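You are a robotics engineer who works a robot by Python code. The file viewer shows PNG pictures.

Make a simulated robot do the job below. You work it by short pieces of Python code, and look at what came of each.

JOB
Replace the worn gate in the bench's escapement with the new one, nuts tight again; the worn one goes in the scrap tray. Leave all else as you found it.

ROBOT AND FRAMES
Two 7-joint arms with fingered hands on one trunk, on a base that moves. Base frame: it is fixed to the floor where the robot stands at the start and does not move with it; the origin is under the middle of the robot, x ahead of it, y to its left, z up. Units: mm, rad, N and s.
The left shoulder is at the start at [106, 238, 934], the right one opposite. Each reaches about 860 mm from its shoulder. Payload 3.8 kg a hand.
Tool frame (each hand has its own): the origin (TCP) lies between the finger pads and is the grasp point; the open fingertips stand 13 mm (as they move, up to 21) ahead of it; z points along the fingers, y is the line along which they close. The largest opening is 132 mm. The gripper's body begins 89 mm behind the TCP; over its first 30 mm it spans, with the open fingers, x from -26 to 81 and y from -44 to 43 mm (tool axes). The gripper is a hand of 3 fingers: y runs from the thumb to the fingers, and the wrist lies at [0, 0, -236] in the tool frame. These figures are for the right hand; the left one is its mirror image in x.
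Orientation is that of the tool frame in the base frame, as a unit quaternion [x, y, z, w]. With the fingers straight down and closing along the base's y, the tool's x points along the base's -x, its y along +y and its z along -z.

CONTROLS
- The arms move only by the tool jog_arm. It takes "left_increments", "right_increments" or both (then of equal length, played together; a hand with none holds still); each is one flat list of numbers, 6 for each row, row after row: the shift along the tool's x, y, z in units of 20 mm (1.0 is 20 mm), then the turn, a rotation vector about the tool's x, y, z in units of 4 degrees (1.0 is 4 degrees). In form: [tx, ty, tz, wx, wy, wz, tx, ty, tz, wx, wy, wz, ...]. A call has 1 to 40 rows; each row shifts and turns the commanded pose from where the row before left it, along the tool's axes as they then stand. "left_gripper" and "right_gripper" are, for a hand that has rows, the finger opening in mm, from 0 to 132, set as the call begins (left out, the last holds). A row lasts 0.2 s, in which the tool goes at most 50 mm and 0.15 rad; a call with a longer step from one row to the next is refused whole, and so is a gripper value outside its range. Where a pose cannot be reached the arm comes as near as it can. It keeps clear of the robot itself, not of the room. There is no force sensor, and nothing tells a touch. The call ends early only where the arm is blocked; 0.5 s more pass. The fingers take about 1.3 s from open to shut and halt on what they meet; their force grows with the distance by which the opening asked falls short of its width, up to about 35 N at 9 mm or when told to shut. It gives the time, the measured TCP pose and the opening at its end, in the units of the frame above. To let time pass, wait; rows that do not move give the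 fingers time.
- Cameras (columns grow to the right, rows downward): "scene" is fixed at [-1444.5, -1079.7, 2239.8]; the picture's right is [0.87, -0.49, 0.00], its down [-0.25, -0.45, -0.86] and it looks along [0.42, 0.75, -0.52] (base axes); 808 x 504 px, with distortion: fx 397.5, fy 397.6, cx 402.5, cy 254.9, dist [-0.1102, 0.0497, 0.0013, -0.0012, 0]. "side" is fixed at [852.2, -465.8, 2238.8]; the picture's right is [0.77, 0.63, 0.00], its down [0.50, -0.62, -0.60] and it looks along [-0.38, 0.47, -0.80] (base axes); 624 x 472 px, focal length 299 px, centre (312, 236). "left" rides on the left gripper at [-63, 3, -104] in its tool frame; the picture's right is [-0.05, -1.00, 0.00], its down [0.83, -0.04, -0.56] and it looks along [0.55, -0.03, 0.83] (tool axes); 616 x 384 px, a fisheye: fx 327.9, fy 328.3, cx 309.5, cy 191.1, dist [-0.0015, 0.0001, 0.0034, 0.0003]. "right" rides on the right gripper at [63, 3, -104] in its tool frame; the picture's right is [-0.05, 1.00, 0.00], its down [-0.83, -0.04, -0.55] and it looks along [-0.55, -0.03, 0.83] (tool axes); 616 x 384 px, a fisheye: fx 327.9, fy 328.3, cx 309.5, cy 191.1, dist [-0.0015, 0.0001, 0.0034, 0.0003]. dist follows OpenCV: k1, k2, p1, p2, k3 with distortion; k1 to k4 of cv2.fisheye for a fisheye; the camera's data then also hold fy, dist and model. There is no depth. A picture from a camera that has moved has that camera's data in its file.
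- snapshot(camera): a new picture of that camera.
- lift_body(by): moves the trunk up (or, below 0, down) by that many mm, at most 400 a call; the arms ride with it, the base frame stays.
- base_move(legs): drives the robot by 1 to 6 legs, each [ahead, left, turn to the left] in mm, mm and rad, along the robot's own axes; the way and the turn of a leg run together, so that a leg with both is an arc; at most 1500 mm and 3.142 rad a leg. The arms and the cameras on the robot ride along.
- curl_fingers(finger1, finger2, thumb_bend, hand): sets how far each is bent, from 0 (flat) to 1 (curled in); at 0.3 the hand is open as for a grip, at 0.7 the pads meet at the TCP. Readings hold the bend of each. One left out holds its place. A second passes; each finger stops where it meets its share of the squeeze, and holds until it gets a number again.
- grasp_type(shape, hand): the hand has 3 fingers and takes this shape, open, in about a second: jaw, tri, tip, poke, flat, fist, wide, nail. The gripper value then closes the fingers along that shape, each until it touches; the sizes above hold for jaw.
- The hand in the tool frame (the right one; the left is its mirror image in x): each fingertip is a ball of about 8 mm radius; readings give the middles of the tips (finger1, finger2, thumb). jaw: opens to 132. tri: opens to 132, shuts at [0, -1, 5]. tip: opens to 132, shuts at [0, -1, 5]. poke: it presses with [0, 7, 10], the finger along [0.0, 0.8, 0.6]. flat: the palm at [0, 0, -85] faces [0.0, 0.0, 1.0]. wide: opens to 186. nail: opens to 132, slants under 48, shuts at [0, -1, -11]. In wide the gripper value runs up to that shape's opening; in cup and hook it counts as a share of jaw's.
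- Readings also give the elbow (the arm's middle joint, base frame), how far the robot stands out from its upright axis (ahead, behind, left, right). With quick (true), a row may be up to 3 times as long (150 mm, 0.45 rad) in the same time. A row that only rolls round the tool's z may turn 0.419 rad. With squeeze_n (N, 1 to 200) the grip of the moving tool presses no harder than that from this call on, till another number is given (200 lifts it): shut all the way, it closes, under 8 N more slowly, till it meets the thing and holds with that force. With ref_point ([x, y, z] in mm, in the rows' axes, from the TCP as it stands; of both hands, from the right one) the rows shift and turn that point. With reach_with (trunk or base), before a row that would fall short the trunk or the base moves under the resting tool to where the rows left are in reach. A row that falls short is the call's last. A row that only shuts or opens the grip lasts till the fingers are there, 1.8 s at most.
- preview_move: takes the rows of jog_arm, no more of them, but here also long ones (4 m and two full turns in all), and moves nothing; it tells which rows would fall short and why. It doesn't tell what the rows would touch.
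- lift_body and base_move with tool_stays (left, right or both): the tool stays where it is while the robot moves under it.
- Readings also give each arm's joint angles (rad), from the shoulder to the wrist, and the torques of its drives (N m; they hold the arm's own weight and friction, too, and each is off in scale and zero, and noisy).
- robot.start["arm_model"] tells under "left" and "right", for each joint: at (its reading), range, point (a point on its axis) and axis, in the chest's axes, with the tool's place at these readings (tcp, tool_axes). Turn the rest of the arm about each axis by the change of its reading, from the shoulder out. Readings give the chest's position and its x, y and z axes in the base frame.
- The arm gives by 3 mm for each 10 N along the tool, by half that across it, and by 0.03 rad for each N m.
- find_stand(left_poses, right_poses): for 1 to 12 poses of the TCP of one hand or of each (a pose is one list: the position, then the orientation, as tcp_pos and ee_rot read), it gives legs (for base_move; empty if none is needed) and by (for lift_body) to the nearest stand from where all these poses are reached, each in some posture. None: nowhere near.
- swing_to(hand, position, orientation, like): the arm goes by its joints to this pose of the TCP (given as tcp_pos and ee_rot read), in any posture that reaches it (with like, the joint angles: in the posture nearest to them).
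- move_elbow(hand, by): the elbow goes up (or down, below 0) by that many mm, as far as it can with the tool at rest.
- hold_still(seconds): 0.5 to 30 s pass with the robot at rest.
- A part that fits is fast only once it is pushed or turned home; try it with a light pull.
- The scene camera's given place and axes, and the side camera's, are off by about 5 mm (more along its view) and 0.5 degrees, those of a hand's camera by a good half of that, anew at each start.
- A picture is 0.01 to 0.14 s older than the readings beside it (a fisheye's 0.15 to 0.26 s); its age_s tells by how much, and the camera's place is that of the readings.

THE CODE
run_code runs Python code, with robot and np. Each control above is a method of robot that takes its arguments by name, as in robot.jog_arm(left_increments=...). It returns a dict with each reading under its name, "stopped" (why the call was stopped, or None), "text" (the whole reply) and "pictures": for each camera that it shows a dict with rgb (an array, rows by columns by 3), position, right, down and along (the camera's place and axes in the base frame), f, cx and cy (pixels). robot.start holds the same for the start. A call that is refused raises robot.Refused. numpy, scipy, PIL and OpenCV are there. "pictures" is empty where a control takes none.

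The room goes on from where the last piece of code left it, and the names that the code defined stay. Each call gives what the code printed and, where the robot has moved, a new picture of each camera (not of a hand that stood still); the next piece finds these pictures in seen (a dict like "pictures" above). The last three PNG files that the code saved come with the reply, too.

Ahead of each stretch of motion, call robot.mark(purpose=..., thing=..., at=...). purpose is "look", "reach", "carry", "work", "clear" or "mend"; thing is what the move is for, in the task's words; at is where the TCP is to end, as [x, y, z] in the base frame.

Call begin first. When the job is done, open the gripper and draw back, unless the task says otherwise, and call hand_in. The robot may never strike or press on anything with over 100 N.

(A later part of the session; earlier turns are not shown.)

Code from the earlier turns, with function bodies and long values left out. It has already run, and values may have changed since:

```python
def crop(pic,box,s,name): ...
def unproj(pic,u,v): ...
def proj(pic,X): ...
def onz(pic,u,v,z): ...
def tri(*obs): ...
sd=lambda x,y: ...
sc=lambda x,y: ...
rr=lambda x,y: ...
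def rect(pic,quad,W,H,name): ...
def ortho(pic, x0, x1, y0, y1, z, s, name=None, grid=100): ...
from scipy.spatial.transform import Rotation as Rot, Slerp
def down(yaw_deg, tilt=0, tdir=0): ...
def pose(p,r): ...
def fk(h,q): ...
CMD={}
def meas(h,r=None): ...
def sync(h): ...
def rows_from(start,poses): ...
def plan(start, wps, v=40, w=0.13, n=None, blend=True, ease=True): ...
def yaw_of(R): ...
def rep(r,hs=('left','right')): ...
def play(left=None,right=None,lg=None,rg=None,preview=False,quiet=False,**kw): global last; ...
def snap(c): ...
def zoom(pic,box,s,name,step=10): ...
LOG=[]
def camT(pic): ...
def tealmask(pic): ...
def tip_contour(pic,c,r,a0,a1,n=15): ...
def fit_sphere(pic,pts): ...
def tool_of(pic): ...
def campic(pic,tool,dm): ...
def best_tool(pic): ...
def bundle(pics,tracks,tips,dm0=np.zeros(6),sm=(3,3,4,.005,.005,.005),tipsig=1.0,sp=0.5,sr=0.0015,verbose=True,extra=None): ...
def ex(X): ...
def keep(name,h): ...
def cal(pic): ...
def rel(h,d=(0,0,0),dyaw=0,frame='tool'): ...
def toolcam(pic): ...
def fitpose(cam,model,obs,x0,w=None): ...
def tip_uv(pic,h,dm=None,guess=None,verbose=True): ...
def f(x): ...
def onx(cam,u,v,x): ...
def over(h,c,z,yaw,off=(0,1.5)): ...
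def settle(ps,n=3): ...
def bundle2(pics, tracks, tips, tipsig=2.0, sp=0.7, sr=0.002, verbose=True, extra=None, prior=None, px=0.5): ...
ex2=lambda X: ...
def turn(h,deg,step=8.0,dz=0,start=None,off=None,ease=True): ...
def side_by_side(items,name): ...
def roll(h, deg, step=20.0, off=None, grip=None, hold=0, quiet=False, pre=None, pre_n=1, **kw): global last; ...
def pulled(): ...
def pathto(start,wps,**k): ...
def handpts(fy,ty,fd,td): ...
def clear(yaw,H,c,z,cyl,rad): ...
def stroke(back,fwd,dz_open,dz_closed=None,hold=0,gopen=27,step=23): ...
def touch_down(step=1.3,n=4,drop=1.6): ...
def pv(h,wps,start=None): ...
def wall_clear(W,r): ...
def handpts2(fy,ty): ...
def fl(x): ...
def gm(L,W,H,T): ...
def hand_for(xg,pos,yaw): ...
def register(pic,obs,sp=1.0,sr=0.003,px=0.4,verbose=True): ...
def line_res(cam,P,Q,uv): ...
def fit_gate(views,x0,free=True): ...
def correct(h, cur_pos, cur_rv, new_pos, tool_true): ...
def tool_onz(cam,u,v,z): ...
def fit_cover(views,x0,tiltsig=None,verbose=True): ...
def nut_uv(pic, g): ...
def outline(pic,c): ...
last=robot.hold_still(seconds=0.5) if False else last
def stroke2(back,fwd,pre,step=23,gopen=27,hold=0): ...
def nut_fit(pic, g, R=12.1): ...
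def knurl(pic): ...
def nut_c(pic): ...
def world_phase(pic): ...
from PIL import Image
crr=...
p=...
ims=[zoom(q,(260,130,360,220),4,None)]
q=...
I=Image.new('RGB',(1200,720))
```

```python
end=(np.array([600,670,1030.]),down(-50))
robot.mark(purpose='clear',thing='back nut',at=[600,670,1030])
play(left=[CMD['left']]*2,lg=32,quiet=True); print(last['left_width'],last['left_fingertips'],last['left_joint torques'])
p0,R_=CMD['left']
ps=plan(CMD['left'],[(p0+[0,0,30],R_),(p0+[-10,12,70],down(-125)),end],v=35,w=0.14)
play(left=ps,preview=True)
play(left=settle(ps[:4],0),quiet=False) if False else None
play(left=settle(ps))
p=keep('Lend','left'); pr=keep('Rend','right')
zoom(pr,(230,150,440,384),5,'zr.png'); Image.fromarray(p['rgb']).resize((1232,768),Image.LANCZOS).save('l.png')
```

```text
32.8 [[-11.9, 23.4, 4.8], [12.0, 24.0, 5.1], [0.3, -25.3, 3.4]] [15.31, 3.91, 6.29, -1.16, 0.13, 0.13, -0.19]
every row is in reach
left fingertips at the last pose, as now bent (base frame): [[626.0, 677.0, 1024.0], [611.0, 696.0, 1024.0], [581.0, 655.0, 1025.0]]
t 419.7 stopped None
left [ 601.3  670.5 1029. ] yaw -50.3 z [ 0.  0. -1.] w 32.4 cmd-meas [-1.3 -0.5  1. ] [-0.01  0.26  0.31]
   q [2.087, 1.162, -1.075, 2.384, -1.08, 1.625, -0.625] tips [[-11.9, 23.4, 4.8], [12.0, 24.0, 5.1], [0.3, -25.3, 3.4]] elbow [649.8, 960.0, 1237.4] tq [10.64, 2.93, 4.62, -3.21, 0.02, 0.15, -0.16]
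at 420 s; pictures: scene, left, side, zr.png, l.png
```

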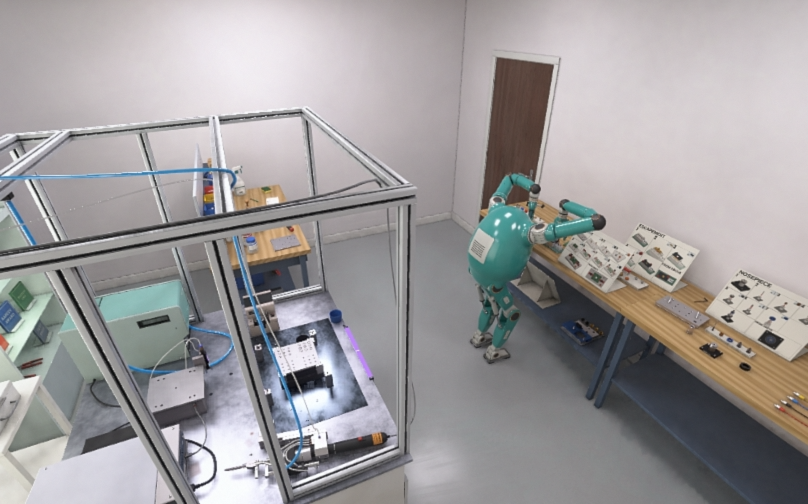

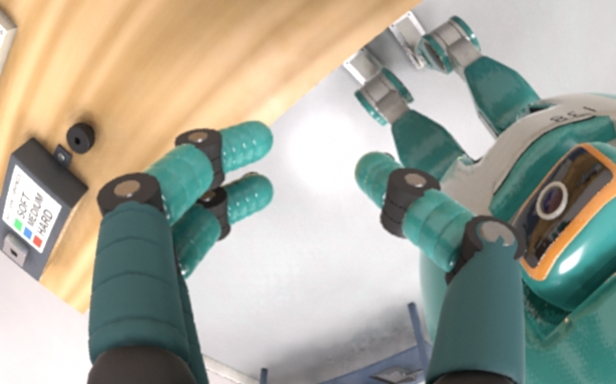

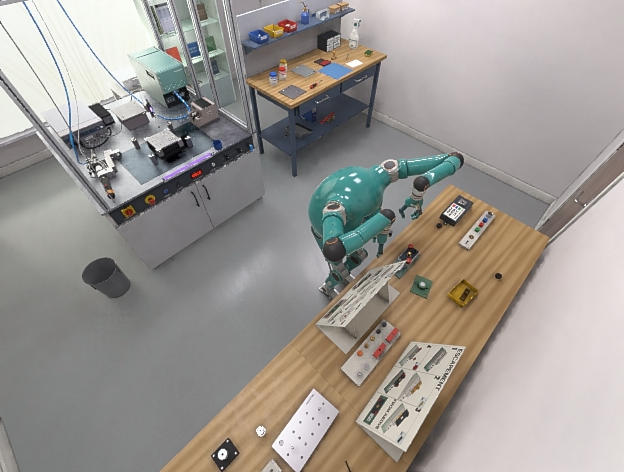

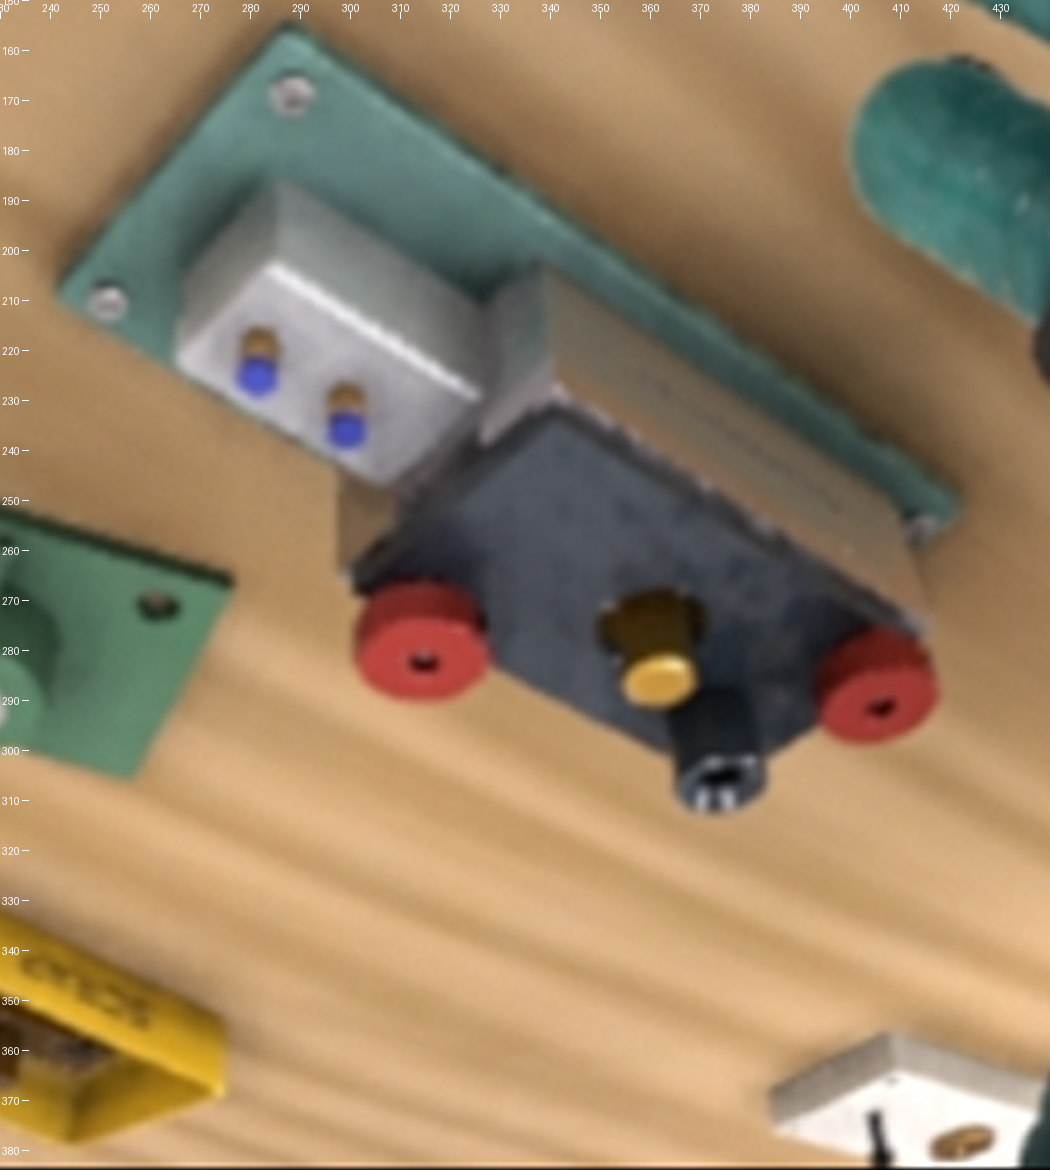

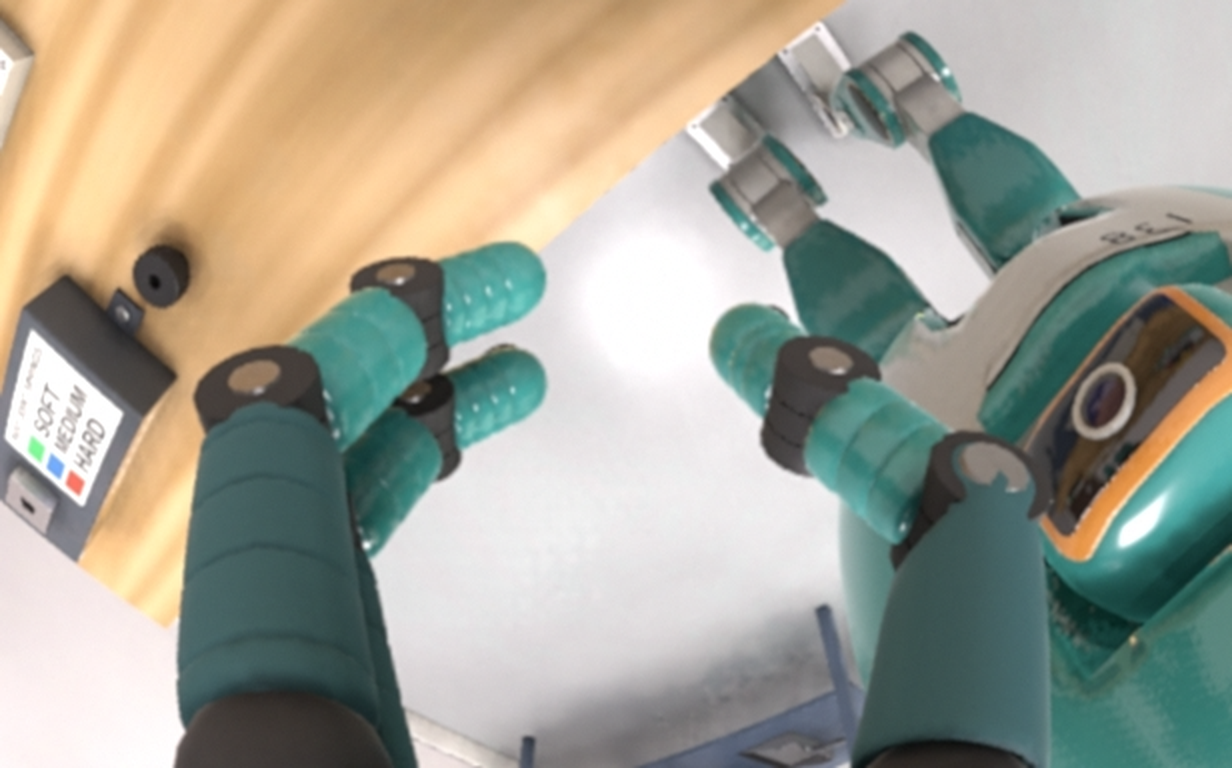

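```python
s0=robot.start['pictures']['side']; s1=snap('side')
a=zoom(s0,(310,170,550,410),3,None,step=40); b=zoom(s1,(310,170,550,410),3,None,step=40)
I=Image.new('RGB',(1440,720)); I.paste(a,(0,0)); I.paste(b,(720,0)); I.save('cmp.png')
r1=[q_ for n,q_ in LOG if n=='R1'][0]; print(r1['cmd'][0], r1['rd']['time_s'])
a=zoom(r1,(180,140,450,384),2.7,None,step=40); b=zoom(pr,(180,140,450,384),2.7,None,step=40)
I=Image.new('RGB',(1460,660)); I.paste(a,(0,0)); I.paste(b,(730,0)); I.save('cmp2.png')
print(onz(crr,314.5,282.3,929.4), onz(crr,405.8,291.4,929.4))
```

```text
[ 580.6  392.7 1024.3] 21.7
[726.56 496.75 929.4 ] [690.4  584.06 929.4 ]
at 420 s; pictures: cmp.png, cmp2.png
```

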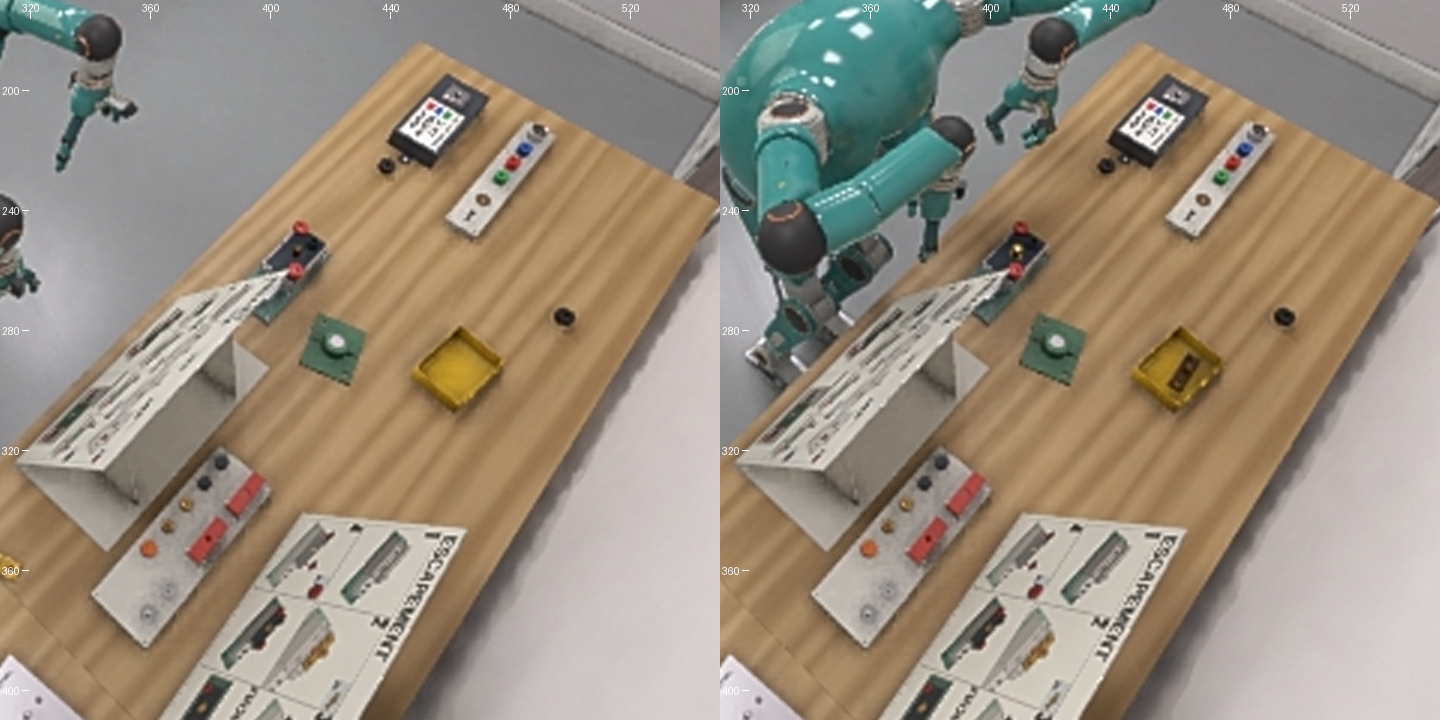

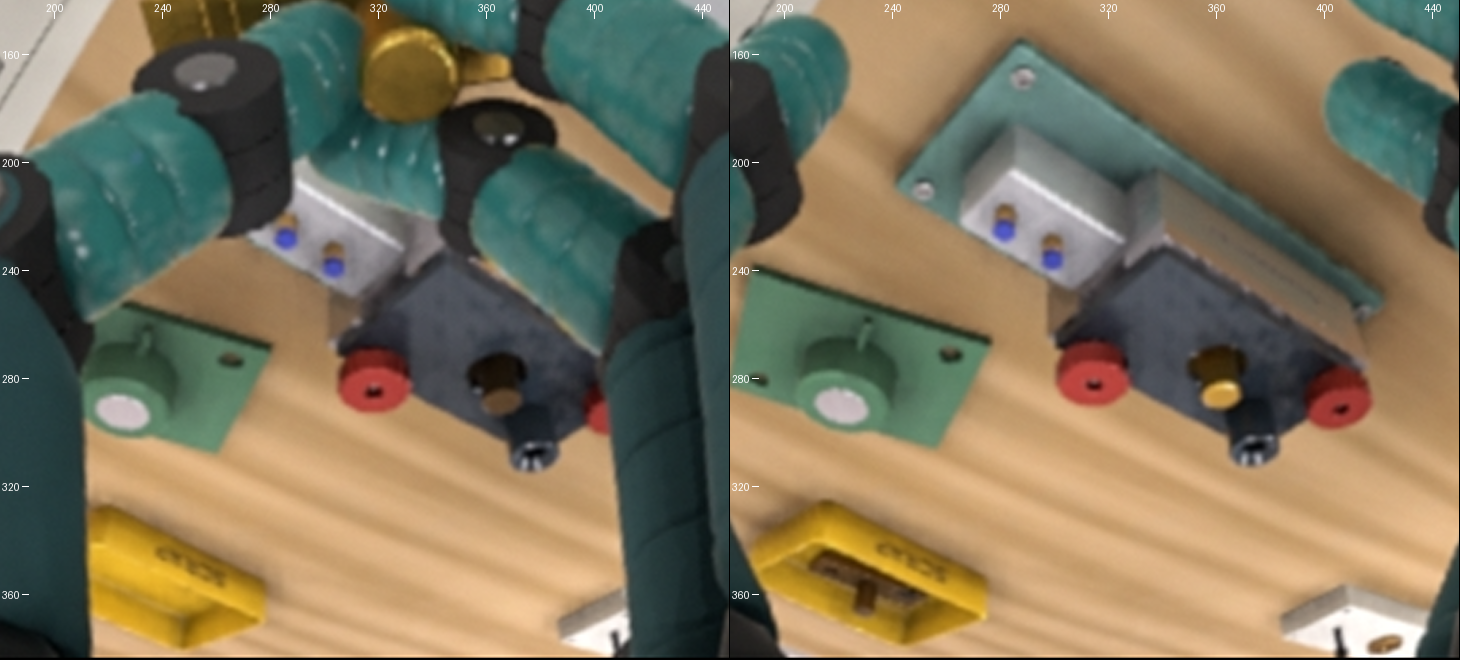

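Request:
hand_in()

```text
Handed in.
```

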